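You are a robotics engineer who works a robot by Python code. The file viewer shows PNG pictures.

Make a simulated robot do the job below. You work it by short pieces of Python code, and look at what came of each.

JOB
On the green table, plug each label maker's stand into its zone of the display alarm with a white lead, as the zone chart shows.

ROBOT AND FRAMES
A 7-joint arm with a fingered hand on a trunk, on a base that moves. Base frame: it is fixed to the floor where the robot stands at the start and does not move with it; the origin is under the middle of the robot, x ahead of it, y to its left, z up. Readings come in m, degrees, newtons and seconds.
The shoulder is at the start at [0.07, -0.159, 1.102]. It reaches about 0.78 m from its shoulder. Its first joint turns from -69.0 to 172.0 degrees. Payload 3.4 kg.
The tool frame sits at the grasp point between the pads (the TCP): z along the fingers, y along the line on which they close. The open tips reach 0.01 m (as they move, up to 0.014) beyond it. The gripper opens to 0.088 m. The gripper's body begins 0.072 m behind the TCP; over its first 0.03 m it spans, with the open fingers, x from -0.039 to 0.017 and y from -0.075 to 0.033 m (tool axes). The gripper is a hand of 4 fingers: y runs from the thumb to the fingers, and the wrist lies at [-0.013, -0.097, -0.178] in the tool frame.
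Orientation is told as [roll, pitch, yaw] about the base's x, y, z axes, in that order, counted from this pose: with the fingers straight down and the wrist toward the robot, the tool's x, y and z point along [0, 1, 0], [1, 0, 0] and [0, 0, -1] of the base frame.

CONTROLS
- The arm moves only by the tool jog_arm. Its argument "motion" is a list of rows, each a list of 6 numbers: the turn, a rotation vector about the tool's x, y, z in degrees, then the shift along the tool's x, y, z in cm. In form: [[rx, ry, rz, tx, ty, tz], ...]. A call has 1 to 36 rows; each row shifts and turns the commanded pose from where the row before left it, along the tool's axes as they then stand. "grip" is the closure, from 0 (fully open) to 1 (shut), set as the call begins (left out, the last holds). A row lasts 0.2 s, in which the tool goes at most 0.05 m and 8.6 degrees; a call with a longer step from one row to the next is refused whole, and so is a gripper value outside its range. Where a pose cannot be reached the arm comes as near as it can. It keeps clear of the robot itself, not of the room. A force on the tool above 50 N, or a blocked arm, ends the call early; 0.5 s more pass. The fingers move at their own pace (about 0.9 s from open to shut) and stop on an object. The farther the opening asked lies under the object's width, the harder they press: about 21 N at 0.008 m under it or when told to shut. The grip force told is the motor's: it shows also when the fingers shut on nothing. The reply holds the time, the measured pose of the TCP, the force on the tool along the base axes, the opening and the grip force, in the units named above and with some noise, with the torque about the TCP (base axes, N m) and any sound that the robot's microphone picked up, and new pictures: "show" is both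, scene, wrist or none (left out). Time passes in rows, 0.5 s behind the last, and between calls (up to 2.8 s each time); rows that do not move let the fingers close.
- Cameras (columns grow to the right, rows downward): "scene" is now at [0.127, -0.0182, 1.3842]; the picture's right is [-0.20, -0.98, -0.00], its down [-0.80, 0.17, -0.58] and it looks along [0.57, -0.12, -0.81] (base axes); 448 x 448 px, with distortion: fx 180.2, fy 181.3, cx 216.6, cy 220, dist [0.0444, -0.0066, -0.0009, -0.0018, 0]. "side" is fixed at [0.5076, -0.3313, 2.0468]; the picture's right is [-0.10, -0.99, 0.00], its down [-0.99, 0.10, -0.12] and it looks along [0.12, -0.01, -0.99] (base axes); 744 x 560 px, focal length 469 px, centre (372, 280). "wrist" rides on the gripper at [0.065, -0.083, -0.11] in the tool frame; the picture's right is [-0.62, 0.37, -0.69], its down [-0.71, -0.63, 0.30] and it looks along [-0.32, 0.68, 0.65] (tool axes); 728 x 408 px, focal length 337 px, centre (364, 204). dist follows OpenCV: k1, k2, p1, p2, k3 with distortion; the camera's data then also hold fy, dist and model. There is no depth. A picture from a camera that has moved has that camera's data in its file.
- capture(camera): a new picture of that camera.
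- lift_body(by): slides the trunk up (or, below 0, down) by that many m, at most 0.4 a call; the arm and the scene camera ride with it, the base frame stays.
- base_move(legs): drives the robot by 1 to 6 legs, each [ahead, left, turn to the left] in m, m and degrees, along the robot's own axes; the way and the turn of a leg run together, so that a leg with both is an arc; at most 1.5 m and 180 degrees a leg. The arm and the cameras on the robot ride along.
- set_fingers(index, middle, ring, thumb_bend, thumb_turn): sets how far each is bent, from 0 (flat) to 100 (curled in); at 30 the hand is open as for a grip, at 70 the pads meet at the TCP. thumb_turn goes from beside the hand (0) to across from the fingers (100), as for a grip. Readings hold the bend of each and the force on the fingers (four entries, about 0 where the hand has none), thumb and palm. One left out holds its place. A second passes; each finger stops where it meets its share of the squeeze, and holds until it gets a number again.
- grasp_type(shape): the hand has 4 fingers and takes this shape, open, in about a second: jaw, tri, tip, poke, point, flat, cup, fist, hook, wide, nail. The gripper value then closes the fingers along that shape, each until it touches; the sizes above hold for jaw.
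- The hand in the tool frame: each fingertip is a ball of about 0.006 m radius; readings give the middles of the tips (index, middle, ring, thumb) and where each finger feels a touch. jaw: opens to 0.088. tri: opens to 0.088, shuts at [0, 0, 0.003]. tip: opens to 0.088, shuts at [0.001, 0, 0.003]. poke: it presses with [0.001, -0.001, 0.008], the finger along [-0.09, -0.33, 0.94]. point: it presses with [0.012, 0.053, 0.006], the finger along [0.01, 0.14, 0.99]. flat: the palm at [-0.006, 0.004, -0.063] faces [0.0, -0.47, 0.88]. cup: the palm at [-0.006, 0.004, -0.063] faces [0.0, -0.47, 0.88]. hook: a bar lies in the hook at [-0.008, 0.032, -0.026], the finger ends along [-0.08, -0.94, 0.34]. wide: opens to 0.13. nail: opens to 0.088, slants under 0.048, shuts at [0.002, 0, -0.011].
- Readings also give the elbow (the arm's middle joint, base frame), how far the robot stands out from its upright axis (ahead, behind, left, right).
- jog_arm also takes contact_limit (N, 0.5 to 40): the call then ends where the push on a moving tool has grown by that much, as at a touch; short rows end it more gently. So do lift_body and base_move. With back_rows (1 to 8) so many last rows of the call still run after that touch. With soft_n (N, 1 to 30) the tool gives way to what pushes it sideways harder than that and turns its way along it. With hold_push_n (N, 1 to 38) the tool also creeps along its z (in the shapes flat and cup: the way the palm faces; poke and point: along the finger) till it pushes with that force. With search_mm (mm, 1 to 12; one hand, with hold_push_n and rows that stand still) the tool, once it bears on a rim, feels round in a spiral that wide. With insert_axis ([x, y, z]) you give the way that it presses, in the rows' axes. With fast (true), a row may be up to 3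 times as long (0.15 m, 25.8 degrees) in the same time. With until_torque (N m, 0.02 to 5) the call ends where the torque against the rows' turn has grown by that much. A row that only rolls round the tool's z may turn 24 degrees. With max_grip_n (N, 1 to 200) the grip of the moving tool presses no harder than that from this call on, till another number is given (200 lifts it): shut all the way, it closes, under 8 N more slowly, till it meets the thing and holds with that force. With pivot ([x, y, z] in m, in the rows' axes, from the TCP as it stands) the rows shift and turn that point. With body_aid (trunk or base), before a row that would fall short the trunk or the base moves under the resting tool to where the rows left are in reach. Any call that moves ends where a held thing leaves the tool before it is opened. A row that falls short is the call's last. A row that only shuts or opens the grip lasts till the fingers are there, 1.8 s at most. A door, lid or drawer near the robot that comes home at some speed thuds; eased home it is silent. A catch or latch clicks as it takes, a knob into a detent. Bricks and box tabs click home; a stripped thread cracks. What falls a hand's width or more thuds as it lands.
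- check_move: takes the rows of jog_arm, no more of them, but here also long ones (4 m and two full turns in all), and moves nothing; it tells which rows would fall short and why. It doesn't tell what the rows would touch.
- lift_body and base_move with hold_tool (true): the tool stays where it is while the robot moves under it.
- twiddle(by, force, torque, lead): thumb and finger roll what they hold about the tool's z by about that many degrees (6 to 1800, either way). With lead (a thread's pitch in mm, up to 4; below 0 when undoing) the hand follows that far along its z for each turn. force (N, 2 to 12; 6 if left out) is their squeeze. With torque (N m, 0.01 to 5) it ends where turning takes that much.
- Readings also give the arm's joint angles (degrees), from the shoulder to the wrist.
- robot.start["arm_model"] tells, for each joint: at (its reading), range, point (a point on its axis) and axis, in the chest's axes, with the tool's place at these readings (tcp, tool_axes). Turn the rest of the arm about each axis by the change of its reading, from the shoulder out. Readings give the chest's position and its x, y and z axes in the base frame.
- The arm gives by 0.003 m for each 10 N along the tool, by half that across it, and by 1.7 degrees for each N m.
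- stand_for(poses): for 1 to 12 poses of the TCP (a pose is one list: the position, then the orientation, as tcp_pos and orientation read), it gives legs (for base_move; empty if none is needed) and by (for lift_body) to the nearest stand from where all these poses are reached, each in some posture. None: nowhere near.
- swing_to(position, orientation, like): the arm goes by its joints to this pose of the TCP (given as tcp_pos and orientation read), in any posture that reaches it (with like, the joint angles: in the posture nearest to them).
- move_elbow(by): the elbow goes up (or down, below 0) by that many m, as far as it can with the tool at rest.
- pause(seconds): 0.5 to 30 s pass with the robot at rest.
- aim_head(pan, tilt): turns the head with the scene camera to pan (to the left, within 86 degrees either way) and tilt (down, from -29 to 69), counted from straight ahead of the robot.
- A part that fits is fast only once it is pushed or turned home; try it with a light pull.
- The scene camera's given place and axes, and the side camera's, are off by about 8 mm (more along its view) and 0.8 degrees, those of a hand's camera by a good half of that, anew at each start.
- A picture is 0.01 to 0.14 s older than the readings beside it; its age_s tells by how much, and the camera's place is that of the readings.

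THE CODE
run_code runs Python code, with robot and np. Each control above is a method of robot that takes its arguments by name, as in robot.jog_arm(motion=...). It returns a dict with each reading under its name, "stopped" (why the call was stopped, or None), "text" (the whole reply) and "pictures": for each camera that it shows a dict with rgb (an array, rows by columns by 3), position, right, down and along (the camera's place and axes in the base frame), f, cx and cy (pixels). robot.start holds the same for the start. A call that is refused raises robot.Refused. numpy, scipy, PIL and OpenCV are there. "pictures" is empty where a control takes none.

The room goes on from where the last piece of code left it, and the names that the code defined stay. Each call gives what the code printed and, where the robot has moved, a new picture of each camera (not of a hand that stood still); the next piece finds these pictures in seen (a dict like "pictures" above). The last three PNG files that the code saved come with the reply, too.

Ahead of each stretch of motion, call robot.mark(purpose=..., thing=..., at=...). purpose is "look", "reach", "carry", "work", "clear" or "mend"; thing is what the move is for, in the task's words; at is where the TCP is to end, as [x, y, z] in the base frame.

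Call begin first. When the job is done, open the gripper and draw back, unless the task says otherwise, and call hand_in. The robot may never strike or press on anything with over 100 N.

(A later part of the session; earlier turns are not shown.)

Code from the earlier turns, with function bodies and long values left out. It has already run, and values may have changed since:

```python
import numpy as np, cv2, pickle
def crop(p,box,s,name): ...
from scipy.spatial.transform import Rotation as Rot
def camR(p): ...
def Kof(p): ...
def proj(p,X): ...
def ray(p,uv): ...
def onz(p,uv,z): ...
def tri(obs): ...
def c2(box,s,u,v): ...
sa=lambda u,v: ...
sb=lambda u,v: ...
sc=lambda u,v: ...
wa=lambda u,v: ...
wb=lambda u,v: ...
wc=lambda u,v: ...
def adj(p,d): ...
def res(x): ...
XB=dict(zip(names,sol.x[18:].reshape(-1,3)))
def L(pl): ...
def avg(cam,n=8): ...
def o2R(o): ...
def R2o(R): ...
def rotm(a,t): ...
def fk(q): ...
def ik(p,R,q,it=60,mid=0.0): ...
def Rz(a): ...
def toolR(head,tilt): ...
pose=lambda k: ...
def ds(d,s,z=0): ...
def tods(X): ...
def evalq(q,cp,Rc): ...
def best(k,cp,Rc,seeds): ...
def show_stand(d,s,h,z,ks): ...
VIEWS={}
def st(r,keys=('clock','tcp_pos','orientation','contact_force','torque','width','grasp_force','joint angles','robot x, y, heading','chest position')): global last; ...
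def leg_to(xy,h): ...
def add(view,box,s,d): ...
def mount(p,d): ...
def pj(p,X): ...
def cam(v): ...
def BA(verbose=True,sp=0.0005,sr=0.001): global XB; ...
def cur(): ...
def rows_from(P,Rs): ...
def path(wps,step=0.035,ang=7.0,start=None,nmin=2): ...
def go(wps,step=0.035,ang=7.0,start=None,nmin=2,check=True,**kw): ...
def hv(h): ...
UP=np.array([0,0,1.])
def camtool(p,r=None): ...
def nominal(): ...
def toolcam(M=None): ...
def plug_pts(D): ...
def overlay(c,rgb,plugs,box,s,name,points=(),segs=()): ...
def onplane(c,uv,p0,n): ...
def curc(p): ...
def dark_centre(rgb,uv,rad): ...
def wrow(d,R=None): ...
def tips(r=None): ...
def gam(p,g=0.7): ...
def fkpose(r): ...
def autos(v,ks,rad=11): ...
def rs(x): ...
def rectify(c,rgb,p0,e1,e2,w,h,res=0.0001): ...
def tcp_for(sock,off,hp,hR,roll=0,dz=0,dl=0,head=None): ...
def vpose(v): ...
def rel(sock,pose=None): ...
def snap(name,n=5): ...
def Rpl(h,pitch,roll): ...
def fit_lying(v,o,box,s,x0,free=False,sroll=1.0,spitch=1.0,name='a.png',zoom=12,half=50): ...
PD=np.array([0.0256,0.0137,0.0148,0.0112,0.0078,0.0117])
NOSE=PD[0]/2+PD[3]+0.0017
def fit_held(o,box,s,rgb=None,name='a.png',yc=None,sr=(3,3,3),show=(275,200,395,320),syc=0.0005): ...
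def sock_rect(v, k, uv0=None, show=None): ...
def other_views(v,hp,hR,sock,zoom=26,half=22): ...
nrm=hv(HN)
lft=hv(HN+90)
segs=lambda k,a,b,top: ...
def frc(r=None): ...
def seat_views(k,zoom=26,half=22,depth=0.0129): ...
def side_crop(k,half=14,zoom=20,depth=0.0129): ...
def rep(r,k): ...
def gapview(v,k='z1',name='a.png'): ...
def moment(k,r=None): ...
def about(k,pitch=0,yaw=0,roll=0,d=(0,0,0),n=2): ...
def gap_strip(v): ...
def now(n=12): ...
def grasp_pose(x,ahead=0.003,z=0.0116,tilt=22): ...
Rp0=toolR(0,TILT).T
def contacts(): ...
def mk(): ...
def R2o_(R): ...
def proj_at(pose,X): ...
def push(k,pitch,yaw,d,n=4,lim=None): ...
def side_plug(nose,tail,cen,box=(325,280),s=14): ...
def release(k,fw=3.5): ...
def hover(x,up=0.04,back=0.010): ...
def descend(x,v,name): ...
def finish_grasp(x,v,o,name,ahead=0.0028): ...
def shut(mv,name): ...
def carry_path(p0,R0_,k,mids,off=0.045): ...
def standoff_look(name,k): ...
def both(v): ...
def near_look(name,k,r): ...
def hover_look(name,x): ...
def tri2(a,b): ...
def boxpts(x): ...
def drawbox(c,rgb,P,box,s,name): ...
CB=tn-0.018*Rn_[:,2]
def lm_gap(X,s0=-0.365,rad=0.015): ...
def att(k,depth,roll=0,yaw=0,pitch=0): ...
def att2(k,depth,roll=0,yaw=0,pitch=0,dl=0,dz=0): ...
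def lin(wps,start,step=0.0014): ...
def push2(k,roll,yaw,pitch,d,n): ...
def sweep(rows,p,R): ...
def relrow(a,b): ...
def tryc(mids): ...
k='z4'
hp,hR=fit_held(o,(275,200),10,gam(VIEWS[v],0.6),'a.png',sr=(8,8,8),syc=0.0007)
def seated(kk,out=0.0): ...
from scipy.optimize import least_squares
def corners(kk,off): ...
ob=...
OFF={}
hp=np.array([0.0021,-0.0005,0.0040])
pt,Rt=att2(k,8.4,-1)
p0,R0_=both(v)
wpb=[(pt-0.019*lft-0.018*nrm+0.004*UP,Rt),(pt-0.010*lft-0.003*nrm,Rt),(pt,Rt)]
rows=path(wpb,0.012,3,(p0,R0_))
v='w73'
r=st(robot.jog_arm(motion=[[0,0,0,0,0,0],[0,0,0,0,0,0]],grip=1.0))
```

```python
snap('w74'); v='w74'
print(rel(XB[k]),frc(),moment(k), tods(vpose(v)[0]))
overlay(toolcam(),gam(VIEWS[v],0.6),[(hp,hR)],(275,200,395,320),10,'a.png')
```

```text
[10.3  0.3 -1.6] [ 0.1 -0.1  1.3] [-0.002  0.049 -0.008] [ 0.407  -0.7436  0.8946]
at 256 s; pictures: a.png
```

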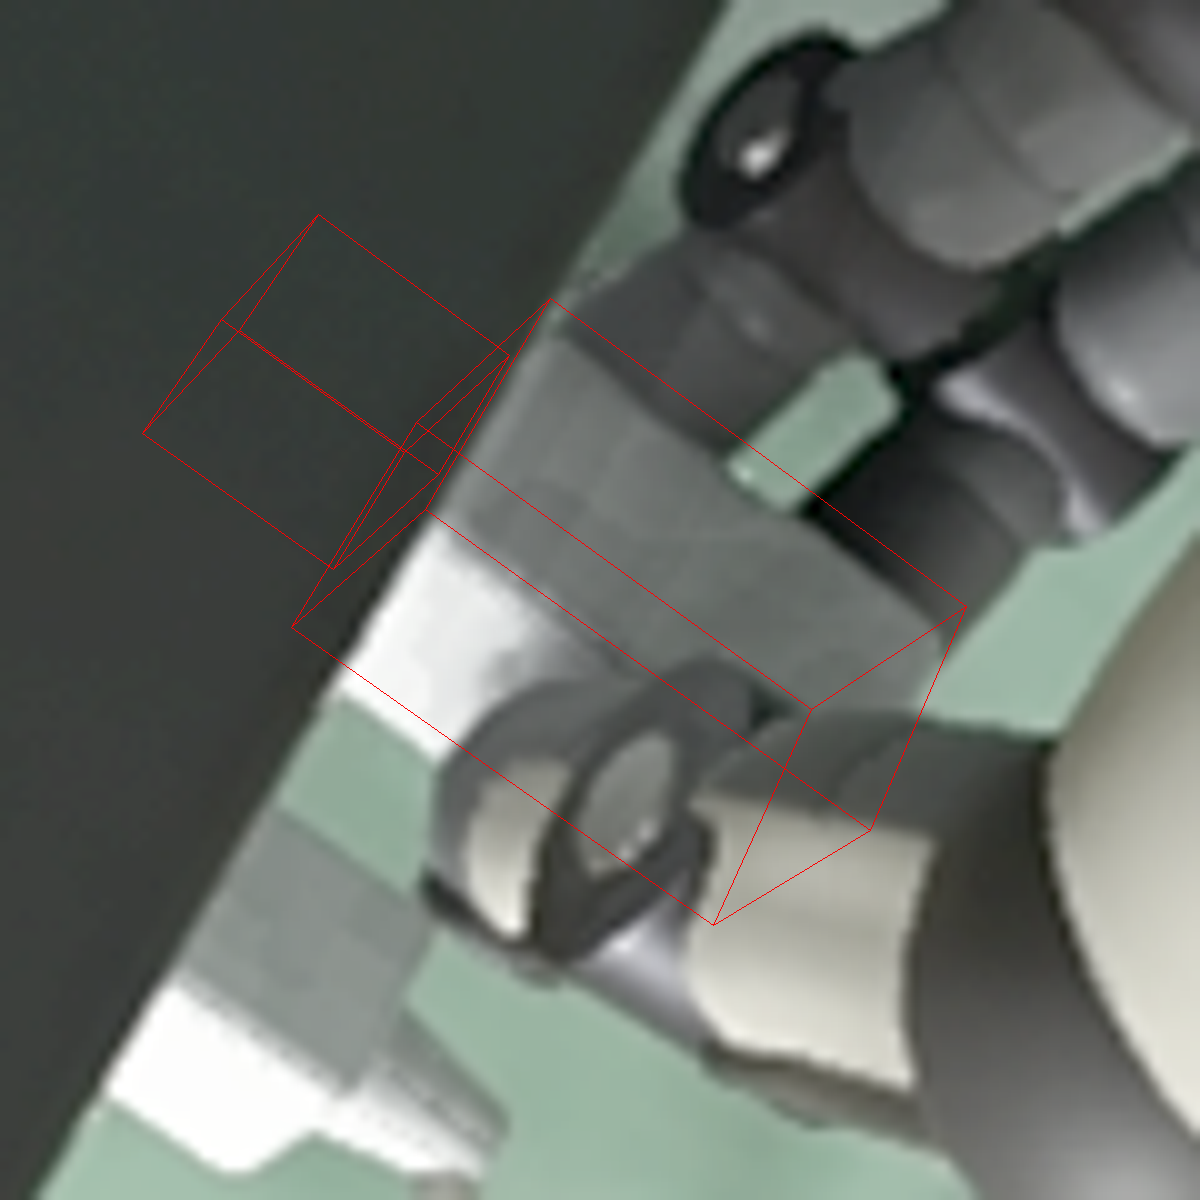

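```python
hp=np.array([0.0018,-0.0015,0.0042])
robot.mark(purpose='work',thing="white lead's plug into zone 4 of the display alarm",at=[round(float(q_),4) for q_ in cur()[0]+0.004*nrm])
r=push(k,3.0,0,(13.0,0,0.5),n=8)
p,R=cur(); print(lm_gap(p+R@CB,-0.9653),tods(p))
snap('w75'); v='w75'
overlay(cam(v),gam(VIEWS[v],0.6),[seated('z4'),seated('z3')],(275,200,395,320),10,'a.png')
seat_views(k)
```

```text
stopped: None | clock=258.4 tcp_pos=[0.8794, -0.5506, 0.8942] orientation=[-49.2, 84.7, -146.2] contact_force=[-13.9, -0.6, -1.1] torque=[-0.02, -0.01, 0.09] width=0.0086 grasp_force=20.9 joint angles=[123.5, 111.0, 42.4, 61.2, 139.9, 71.0, -94.2] robot x, y, heading=[0.244, -0.4479, 50.1] chest position=[0.2407, -0.4501, 1.1627]
   extra {'mean force': [-11.89, -1.63, -1.9], 'touch': [[0.0065, 0.006, 0.0032], [-0.0072, 0.0067, 0.004], None, [-0.0032, -0.0076, 0.0017]], "joints allow a turn about the tool's z of": [10.0, -80.0]}
   tips [[0.0061, 0.0091, 0.0026], [-0.0076, 0.0094, 0.0029], [-0.0206, -0.0033, -0.0549], [-0.0021, -0.0108, 0.0017]] ff [9.2, 11.9, 0.0, 0.0, 19.7, 0.1] bend [68.0, 67.0, 100.0, 65.0, 100.0]
[15.7 -0.2 -2.1] [15.3  0.1 -2.1] F [-12.   -0.2  -1.9]
   M [-0.014 -0.018  0.044] heard None
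0.02252141062303785 [ 0.4136 -0.7453  0.8942]
at 258 s; pictures: scene, wrist, side, a.png, b.png, c.png
```

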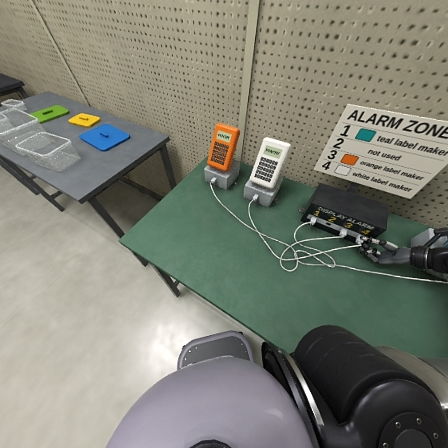

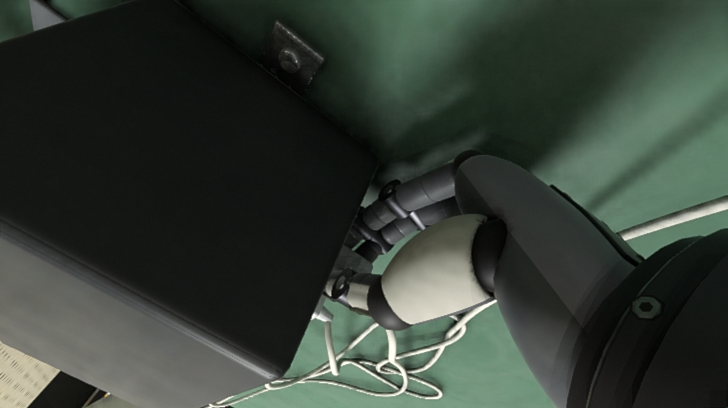

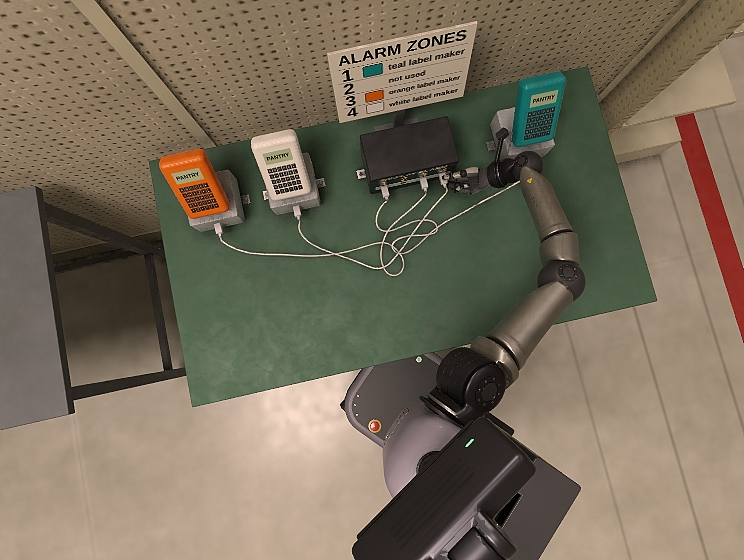

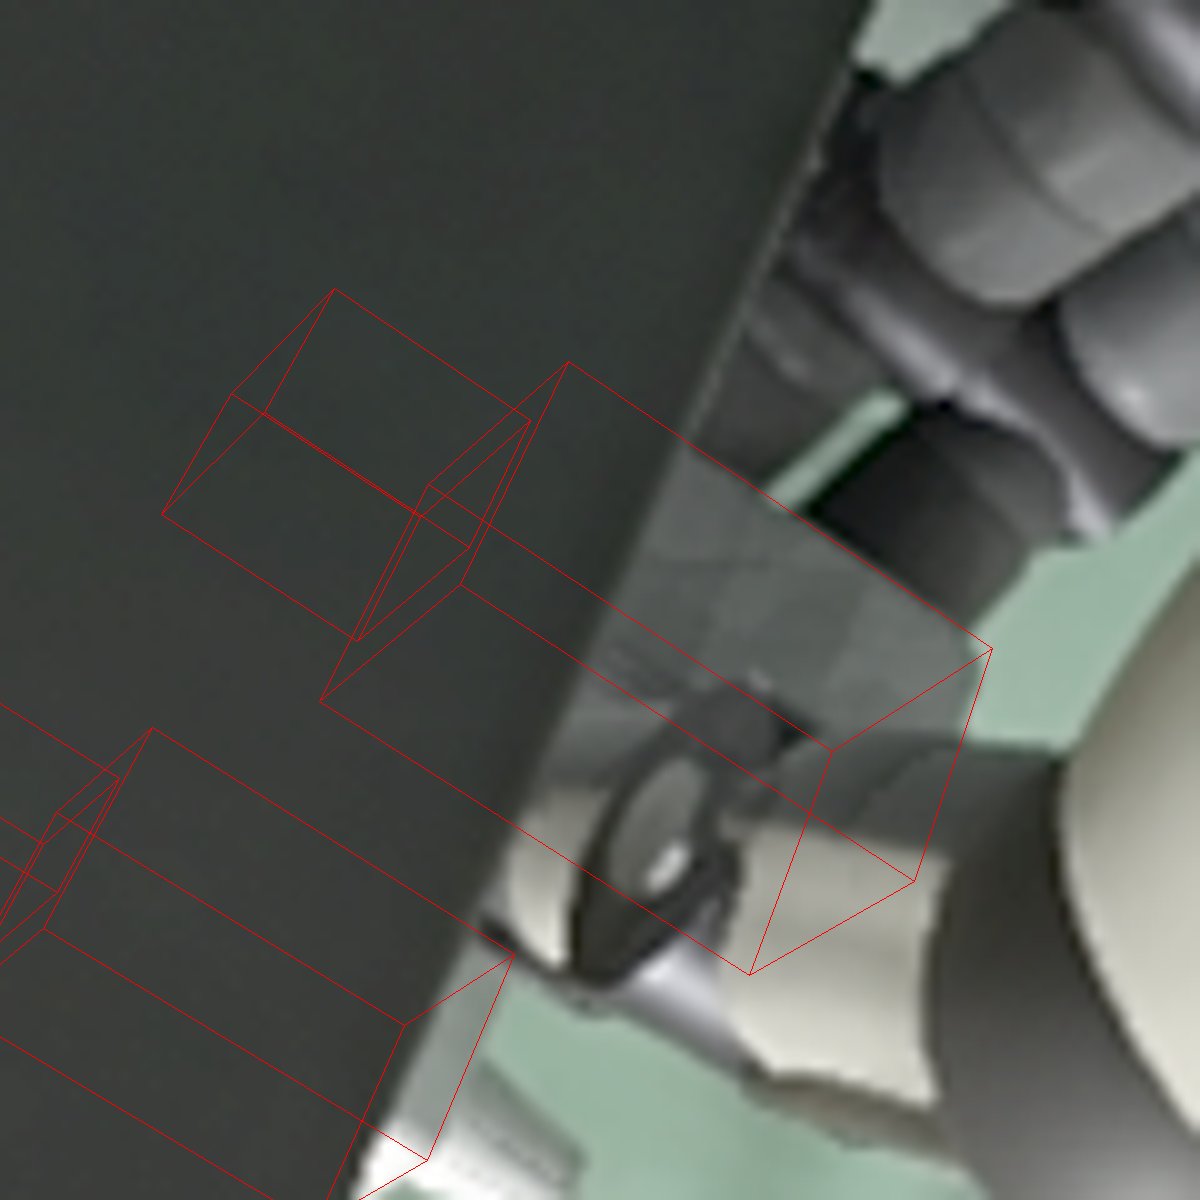

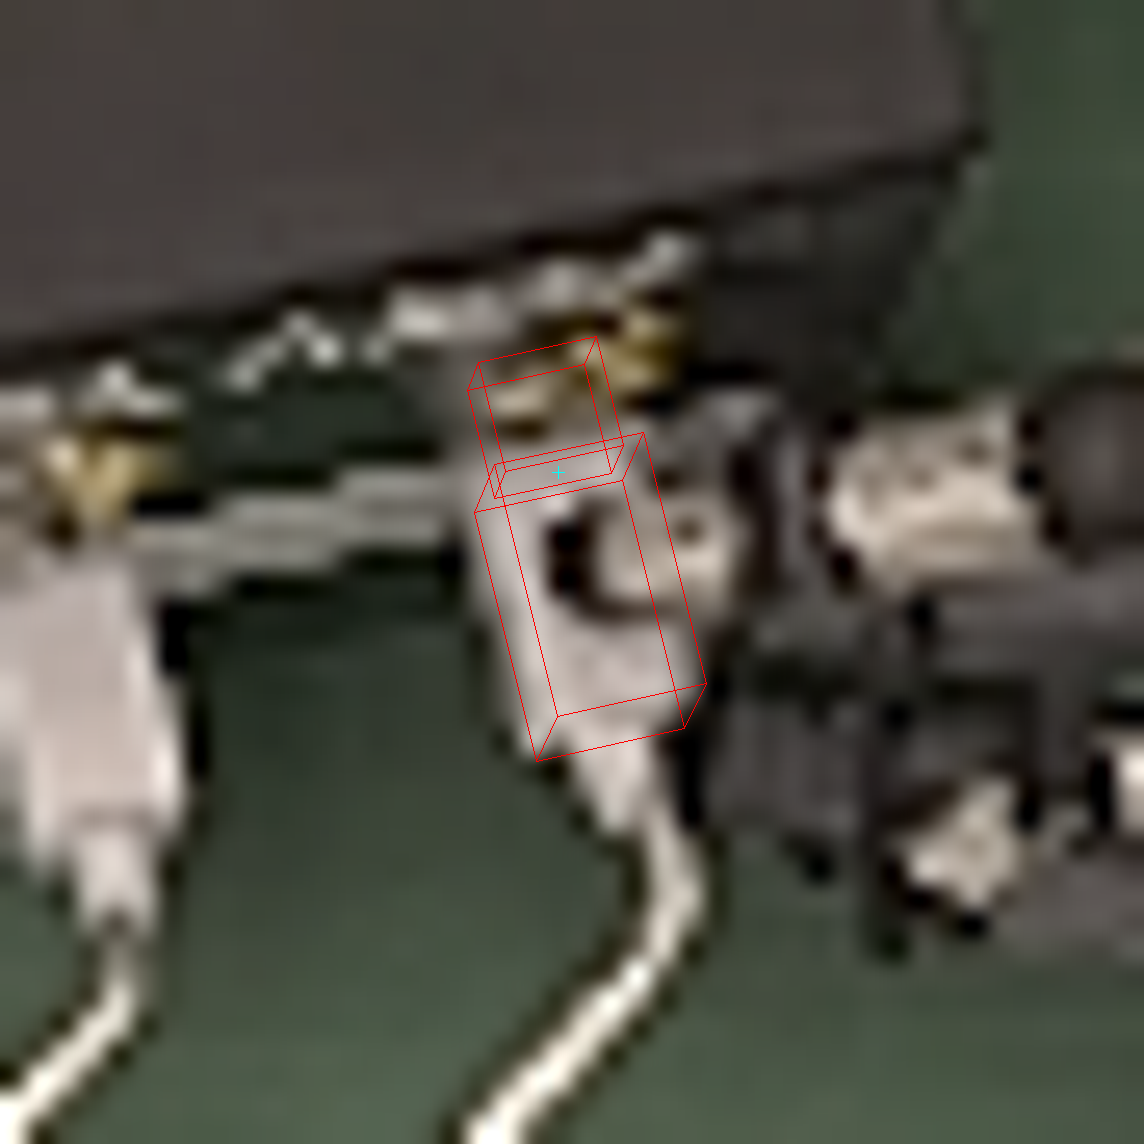

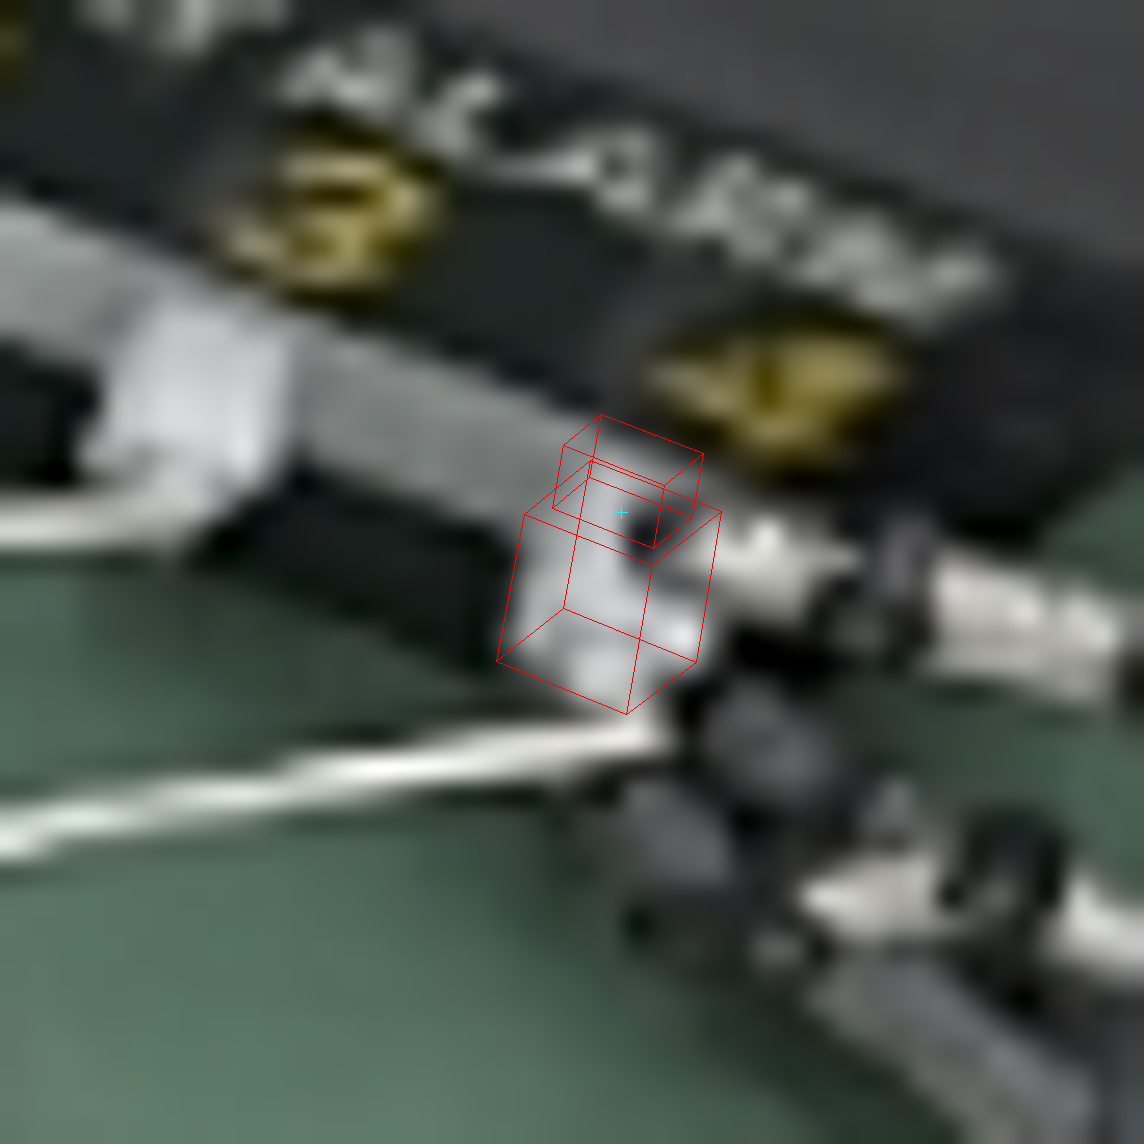

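```python
r=push(k,0.5,0,(4.0,0,0.4),n=3)
p,R=cur(); print(lm_gap(p+R@CB,-0.9653),tods(p))
snap('w76'); v='w76'
overlay(cam(v),gam(VIEWS[v],0.6),[seated('z4'),seated('z3')],(275,200,395,320),10,'a.png')
```

```text
stopped: None | clock=259.5 tcp_pos=[0.8807, -0.5502, 0.8946] orientation=[-50.1, 84.1, -146.9] contact_force=[-17.9, -0.6, -3.8] torque=[0.01, 0.12, 0.06] width=0.0087 grasp_force=20.3 joint angles=[124.5, 110.0, 41.0, 59.7, 140.5, 71.7, -94.3] robot x, y, heading=[0.2439, -0.4478, 50.1] chest position=[0.2408, -0.4508, 1.1616]
   extra {'mean force': [-18.72, -0.72, -3.15], 'touch': [[0.007, 0.0069, 0.0038], [-0.0078, 0.0074, 0.0029], None, [-0.0045, -0.0066, 0.002]], "joints allow a turn about the tool's z of": [10.0, -80.0]}
   tips [[0.0061, 0.0091, 0.0026], [-0.0076, 0.0094, 0.0029], [-0.0206, -0.0033, -0.0549], [-0.0032, -0.0114, 0.0022]] ff [14.1, 12.0, 0.1, 0.0, 18.8, 0.0] bend [68.0, 66.0, 100.0, 65.0, 100.0]
[17.1  0.1 -2. ] [16.5 -0.5 -1.5] F [-18.7   1.6  -3.2]
   M [ 0.039  0.095 -0.036] heard None
0.023151511991320185 [ 0.4149 -0.745   0.8946]
at 260 s; pictures: scene, wrist, side, a.png
```

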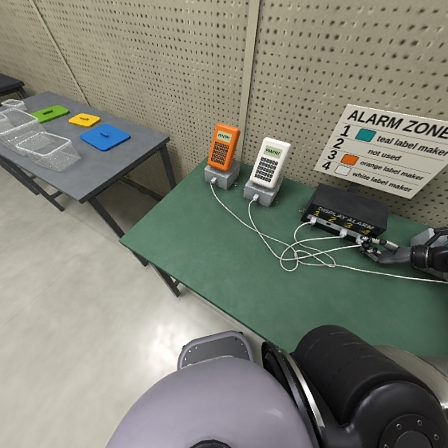

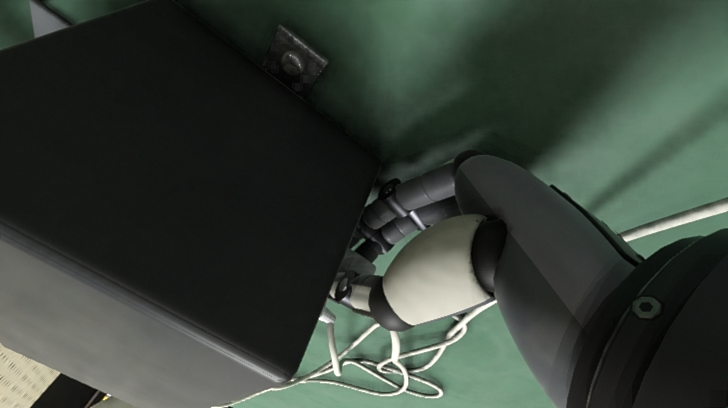

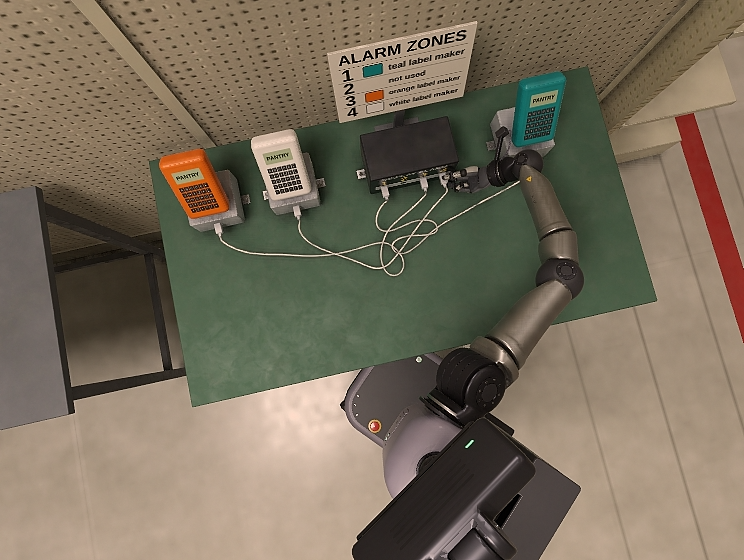

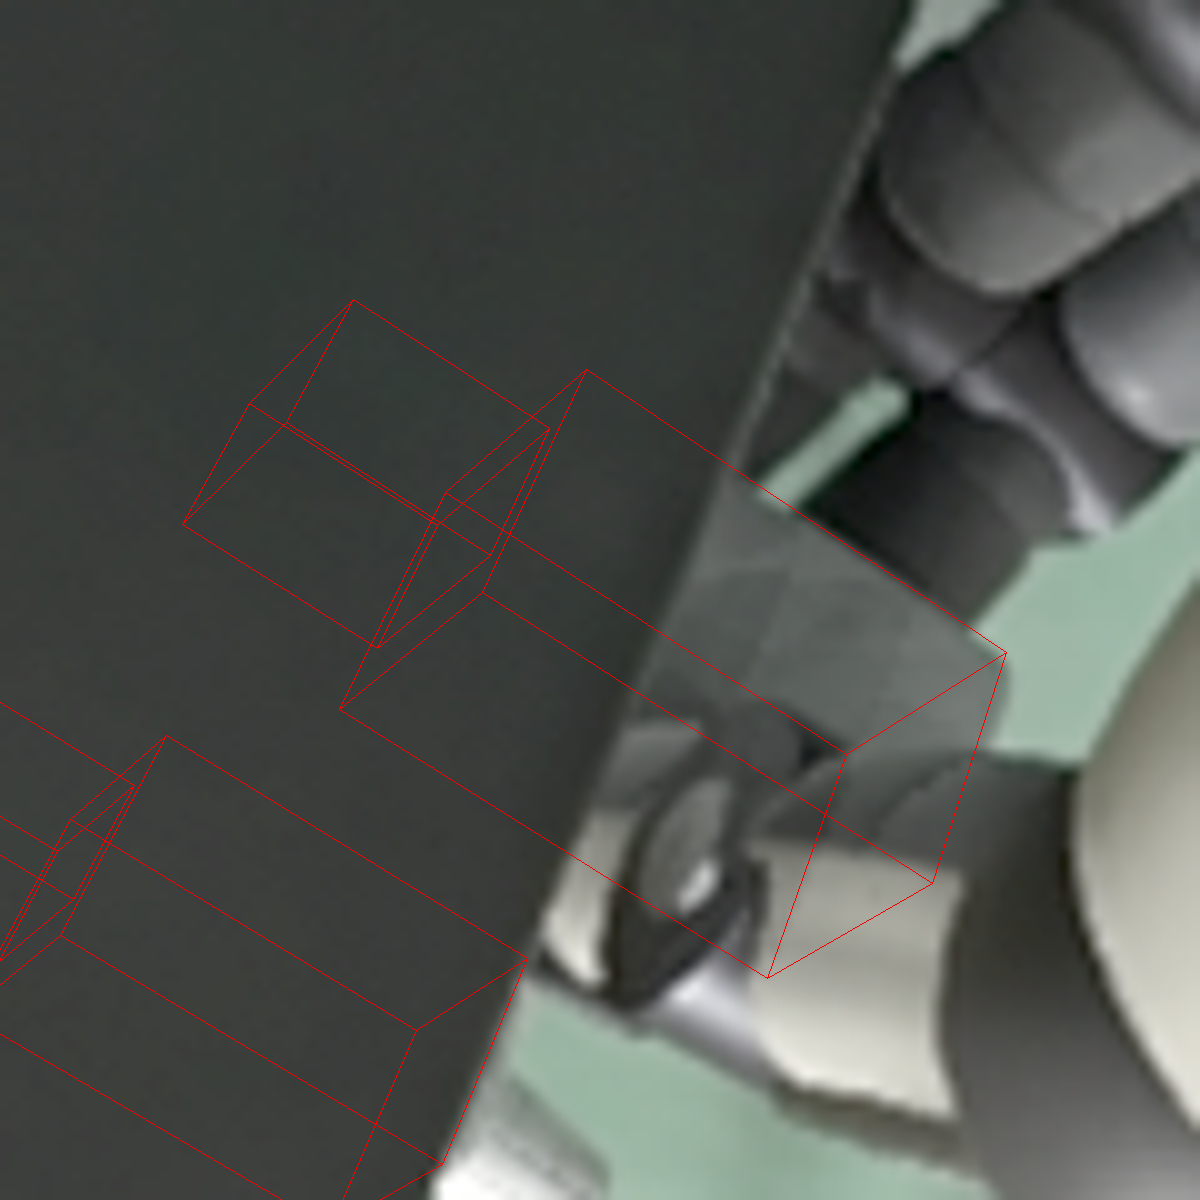

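```python
r=push(k,-3.5,0,(-13,0,-0.9),n=6)
p,R=cur(); print(lm_gap(p+R@CB,-0.9653),tods(p))
snap('w77'); v='w77'
overlay(cam(v),gam(VIEWS[v],0.6),[seated('z4'),seated('z3')],(275,200,395,320),10,'a.png')
seat_views(k)
```

```text
stopped: None | clock=261.2 tcp_pos=[0.8793, -0.5504, 0.8952] orientation=[-17.5, 87.3, -115.2] contact_force=[2.0, -1.0, -1.1] torque=[0.0, 0.01, 0.04] width=0.0086 grasp_force=21.4 joint angles=[121.7, 114.4, 46.2, 65.6, 137.7, 68.1, -94.9] robot x, y, heading=[0.2442, -0.4479, 50.1] chest position=[0.2453, -0.4513, 1.1637]
   extra {'mean force': [1.27, -1.67, -1.08], 'touch': [[0.0071, 0.0056, 0.0034], [-0.0082, 0.007, 0.0026], None, [-0.0021, -0.0079, 0.001]], "joints allow a turn about the tool's z of": [20.0, -70.0]}
   tips [[0.0067, 0.0088, 0.003], [-0.0076, 0.0094, 0.0029], [-0.0206, -0.0033, -0.0549], [-0.0019, -0.0105, 0.0024]] ff [10.1, 10.0, 0.0, 0.0, 19.2, 0.0] bend [67.0, 67.0, 100.0, 65.0, 100.0]
[15.7 -0.3  0.6] [14.7 -0.2  1.4] F [ 1.1 -1.8 -1.1]
   M [ 0.004 -0.009  0.075] heard None
0.023369379699071297 [ 0.4135 -0.7451  0.8952]
at 261 s; pictures: scene, wrist, side, a.png, b.png, c.png
```

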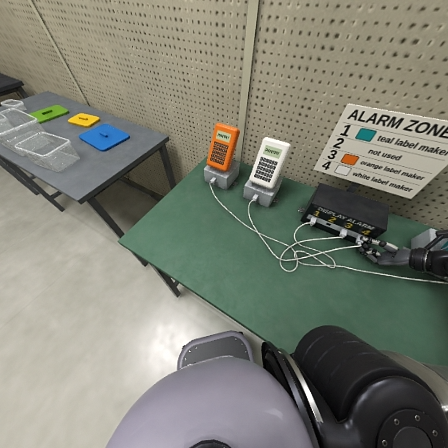

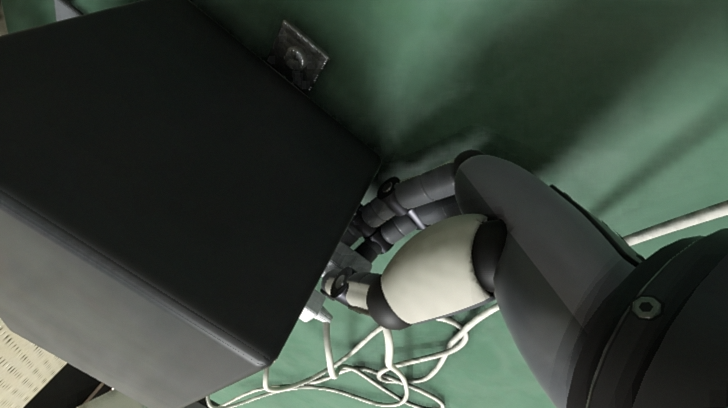

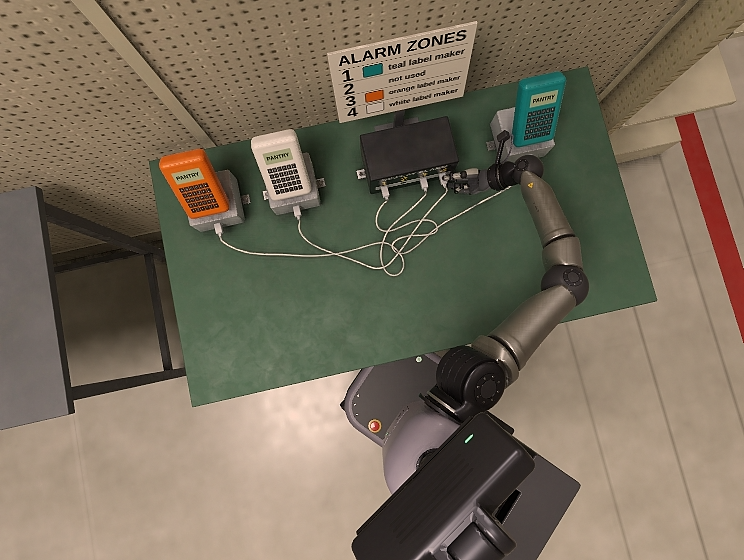

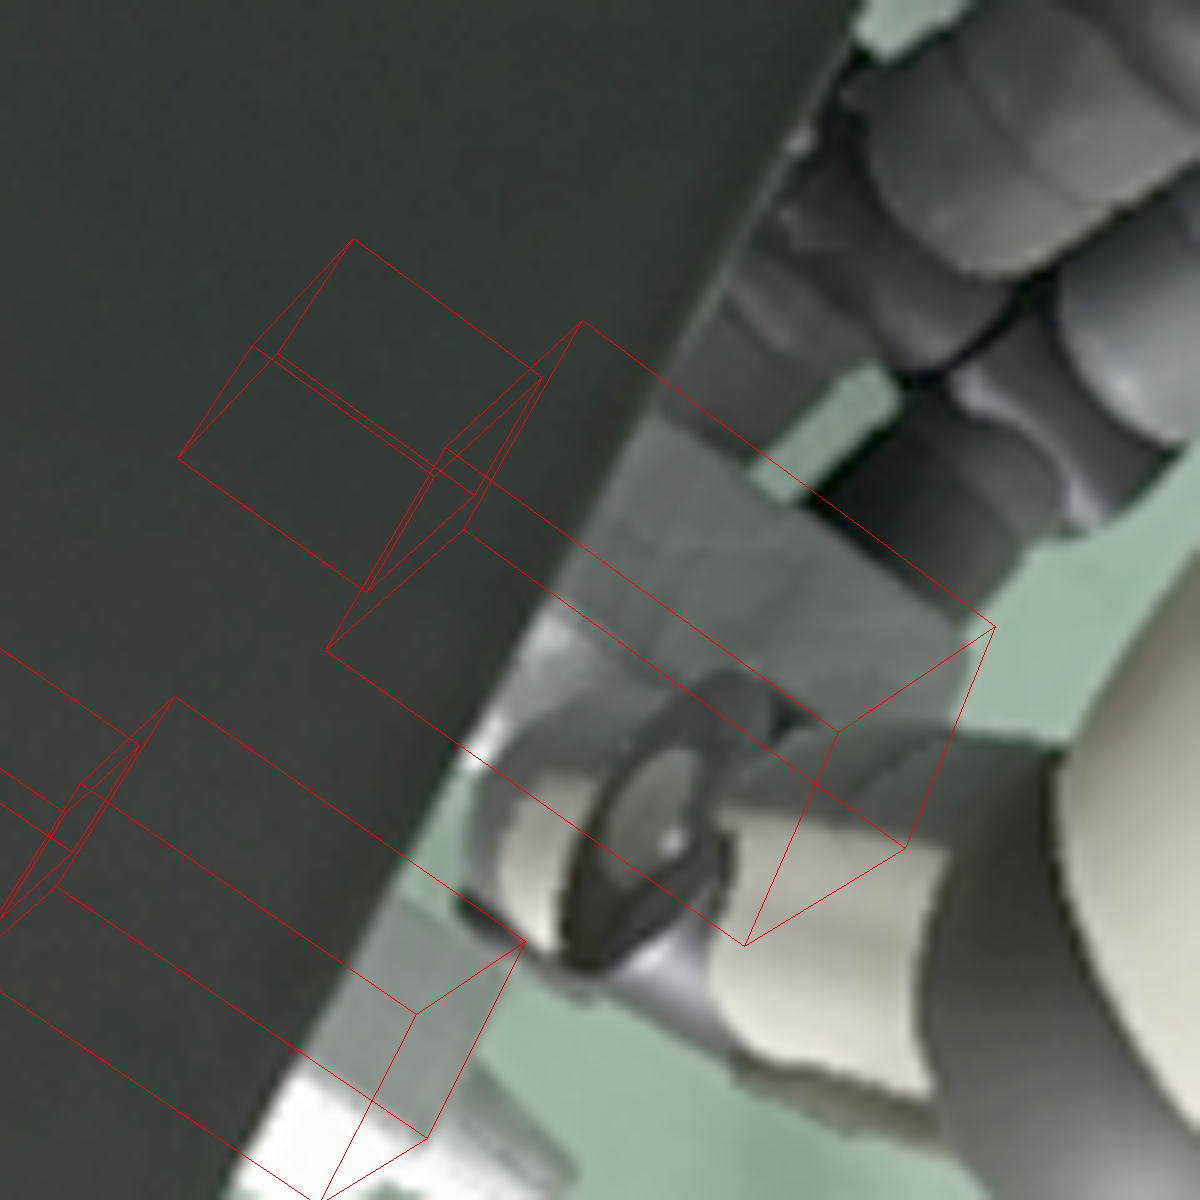

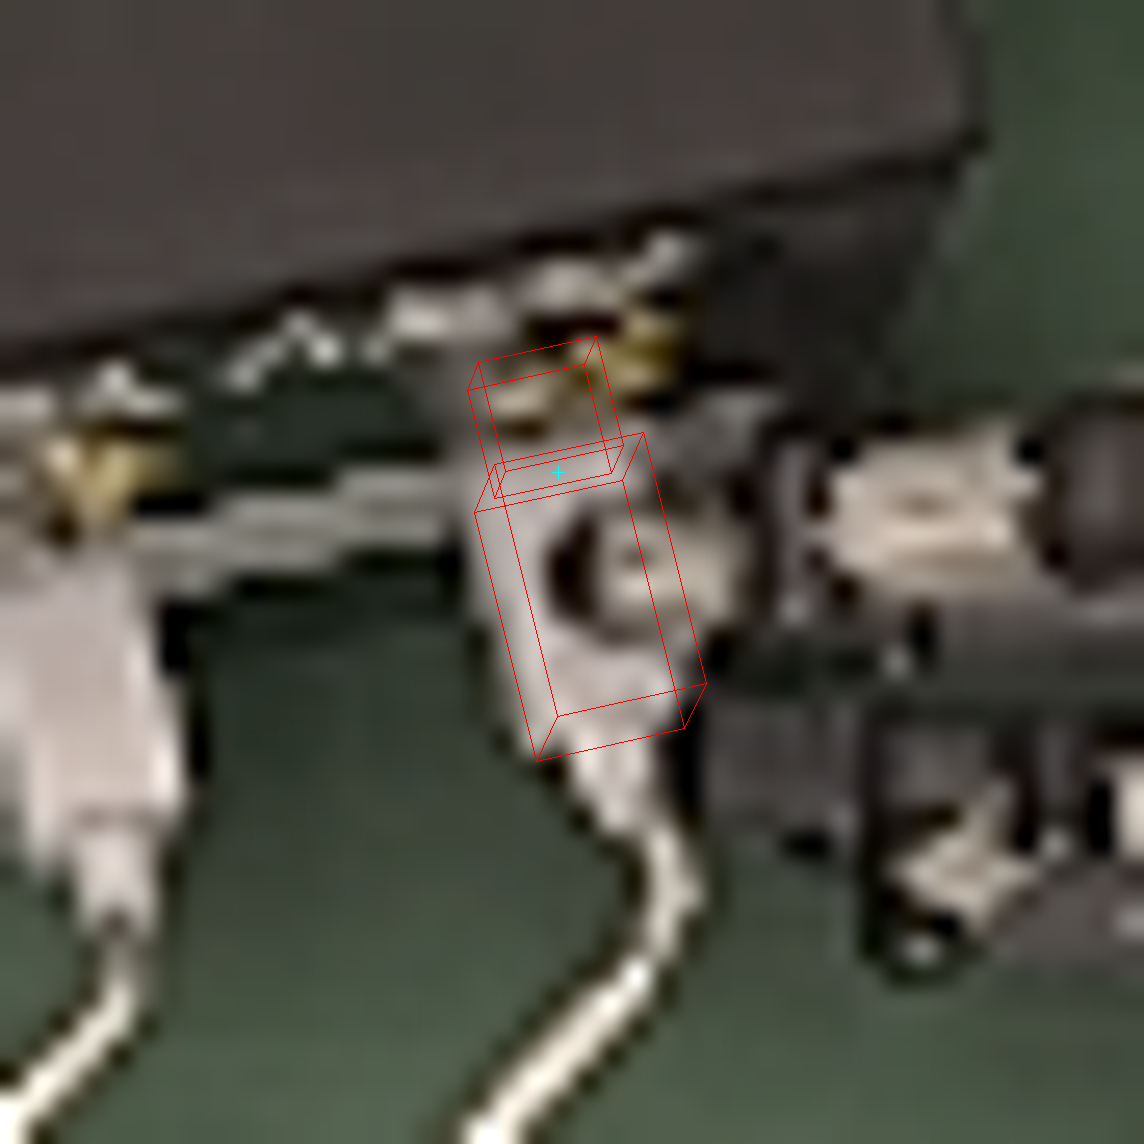

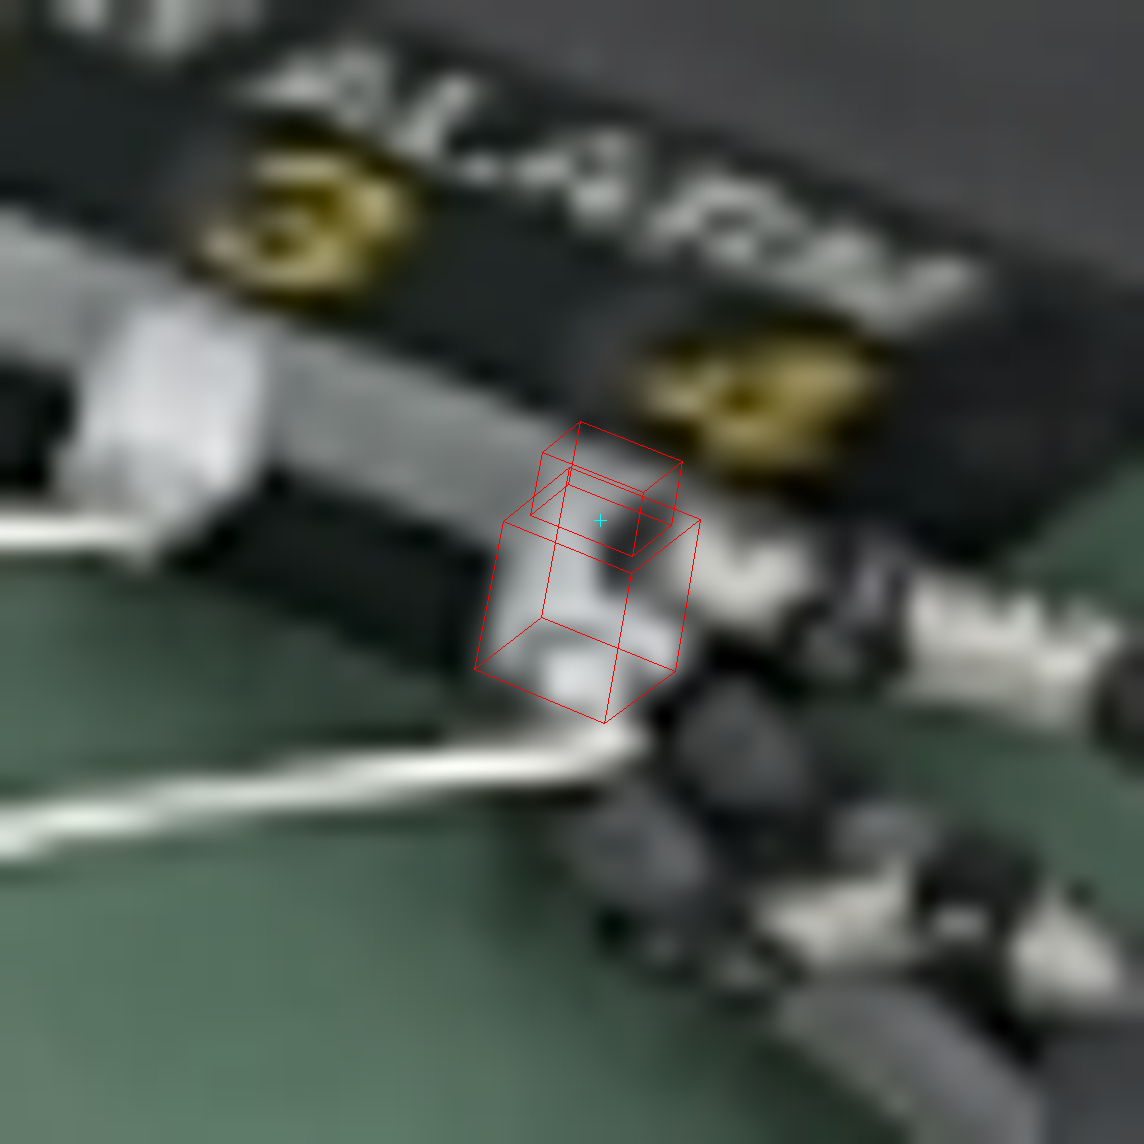

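```python
r=push(k,0,0,(-3,0,0),n=3)
p,R=cur(); print(lm_gap(p+R@CB,-0.9653),tods(p))
snap('w78'); v='w78'
overlay(cam(v),gam(VIEWS[v],0.6),[seated('z4'),seated('z3')],(275,200,395,320),10,'a.png')
seat_views(k)
```

```text
stopped: None | clock=262.3 tcp_pos=[0.8771, -0.5494, 0.8938] orientation=[-15.8, 87.3, -113.4] contact_force=[7.5, -0.6, -0.8] torque=[-0.01, 0.03, -0.05] width=0.0086 grasp_force=21.1 joint angles=[121.1, 115.1, 47.1, 66.8, 137.2, 67.6, -94.4] robot x, y, heading=[0.2441, -0.4478, 50.1] chest position=[0.2464, -0.4505, 1.1627]
   extra {'mean force': [7.48, -0.64, -0.49], 'touch': [[0.0074, 0.0062, 0.0035], [-0.0084, 0.0067, 0.0028], None, [-0.0014, -0.0071, 0.0022]], "joints allow a turn about the tool's z of": [20.0, -70.0]}
   tips [[0.0067, 0.0088, 0.003], [-0.0076, 0.0094, 0.0029], [-0.0206, -0.0033, -0.0549], [-0.0019, -0.0105, 0.0024]] ff [10.1, 9.9, 0.0, 0.0, 19.2, 0.0] bend [67.0, 67.0, 100.0, 65.0, 100.0]
[13.6  1.  -0.8] [13.6  1.9  0.3] F [ 7.3 -1.5 -0.5]
   M [-0.008  0.006 -0.002] heard None
0.024975816455600874 [ 0.4115 -0.7438  0.8938]
at 262 s; pictures: scene, wrist, side, a.png, b.png, c.png
```

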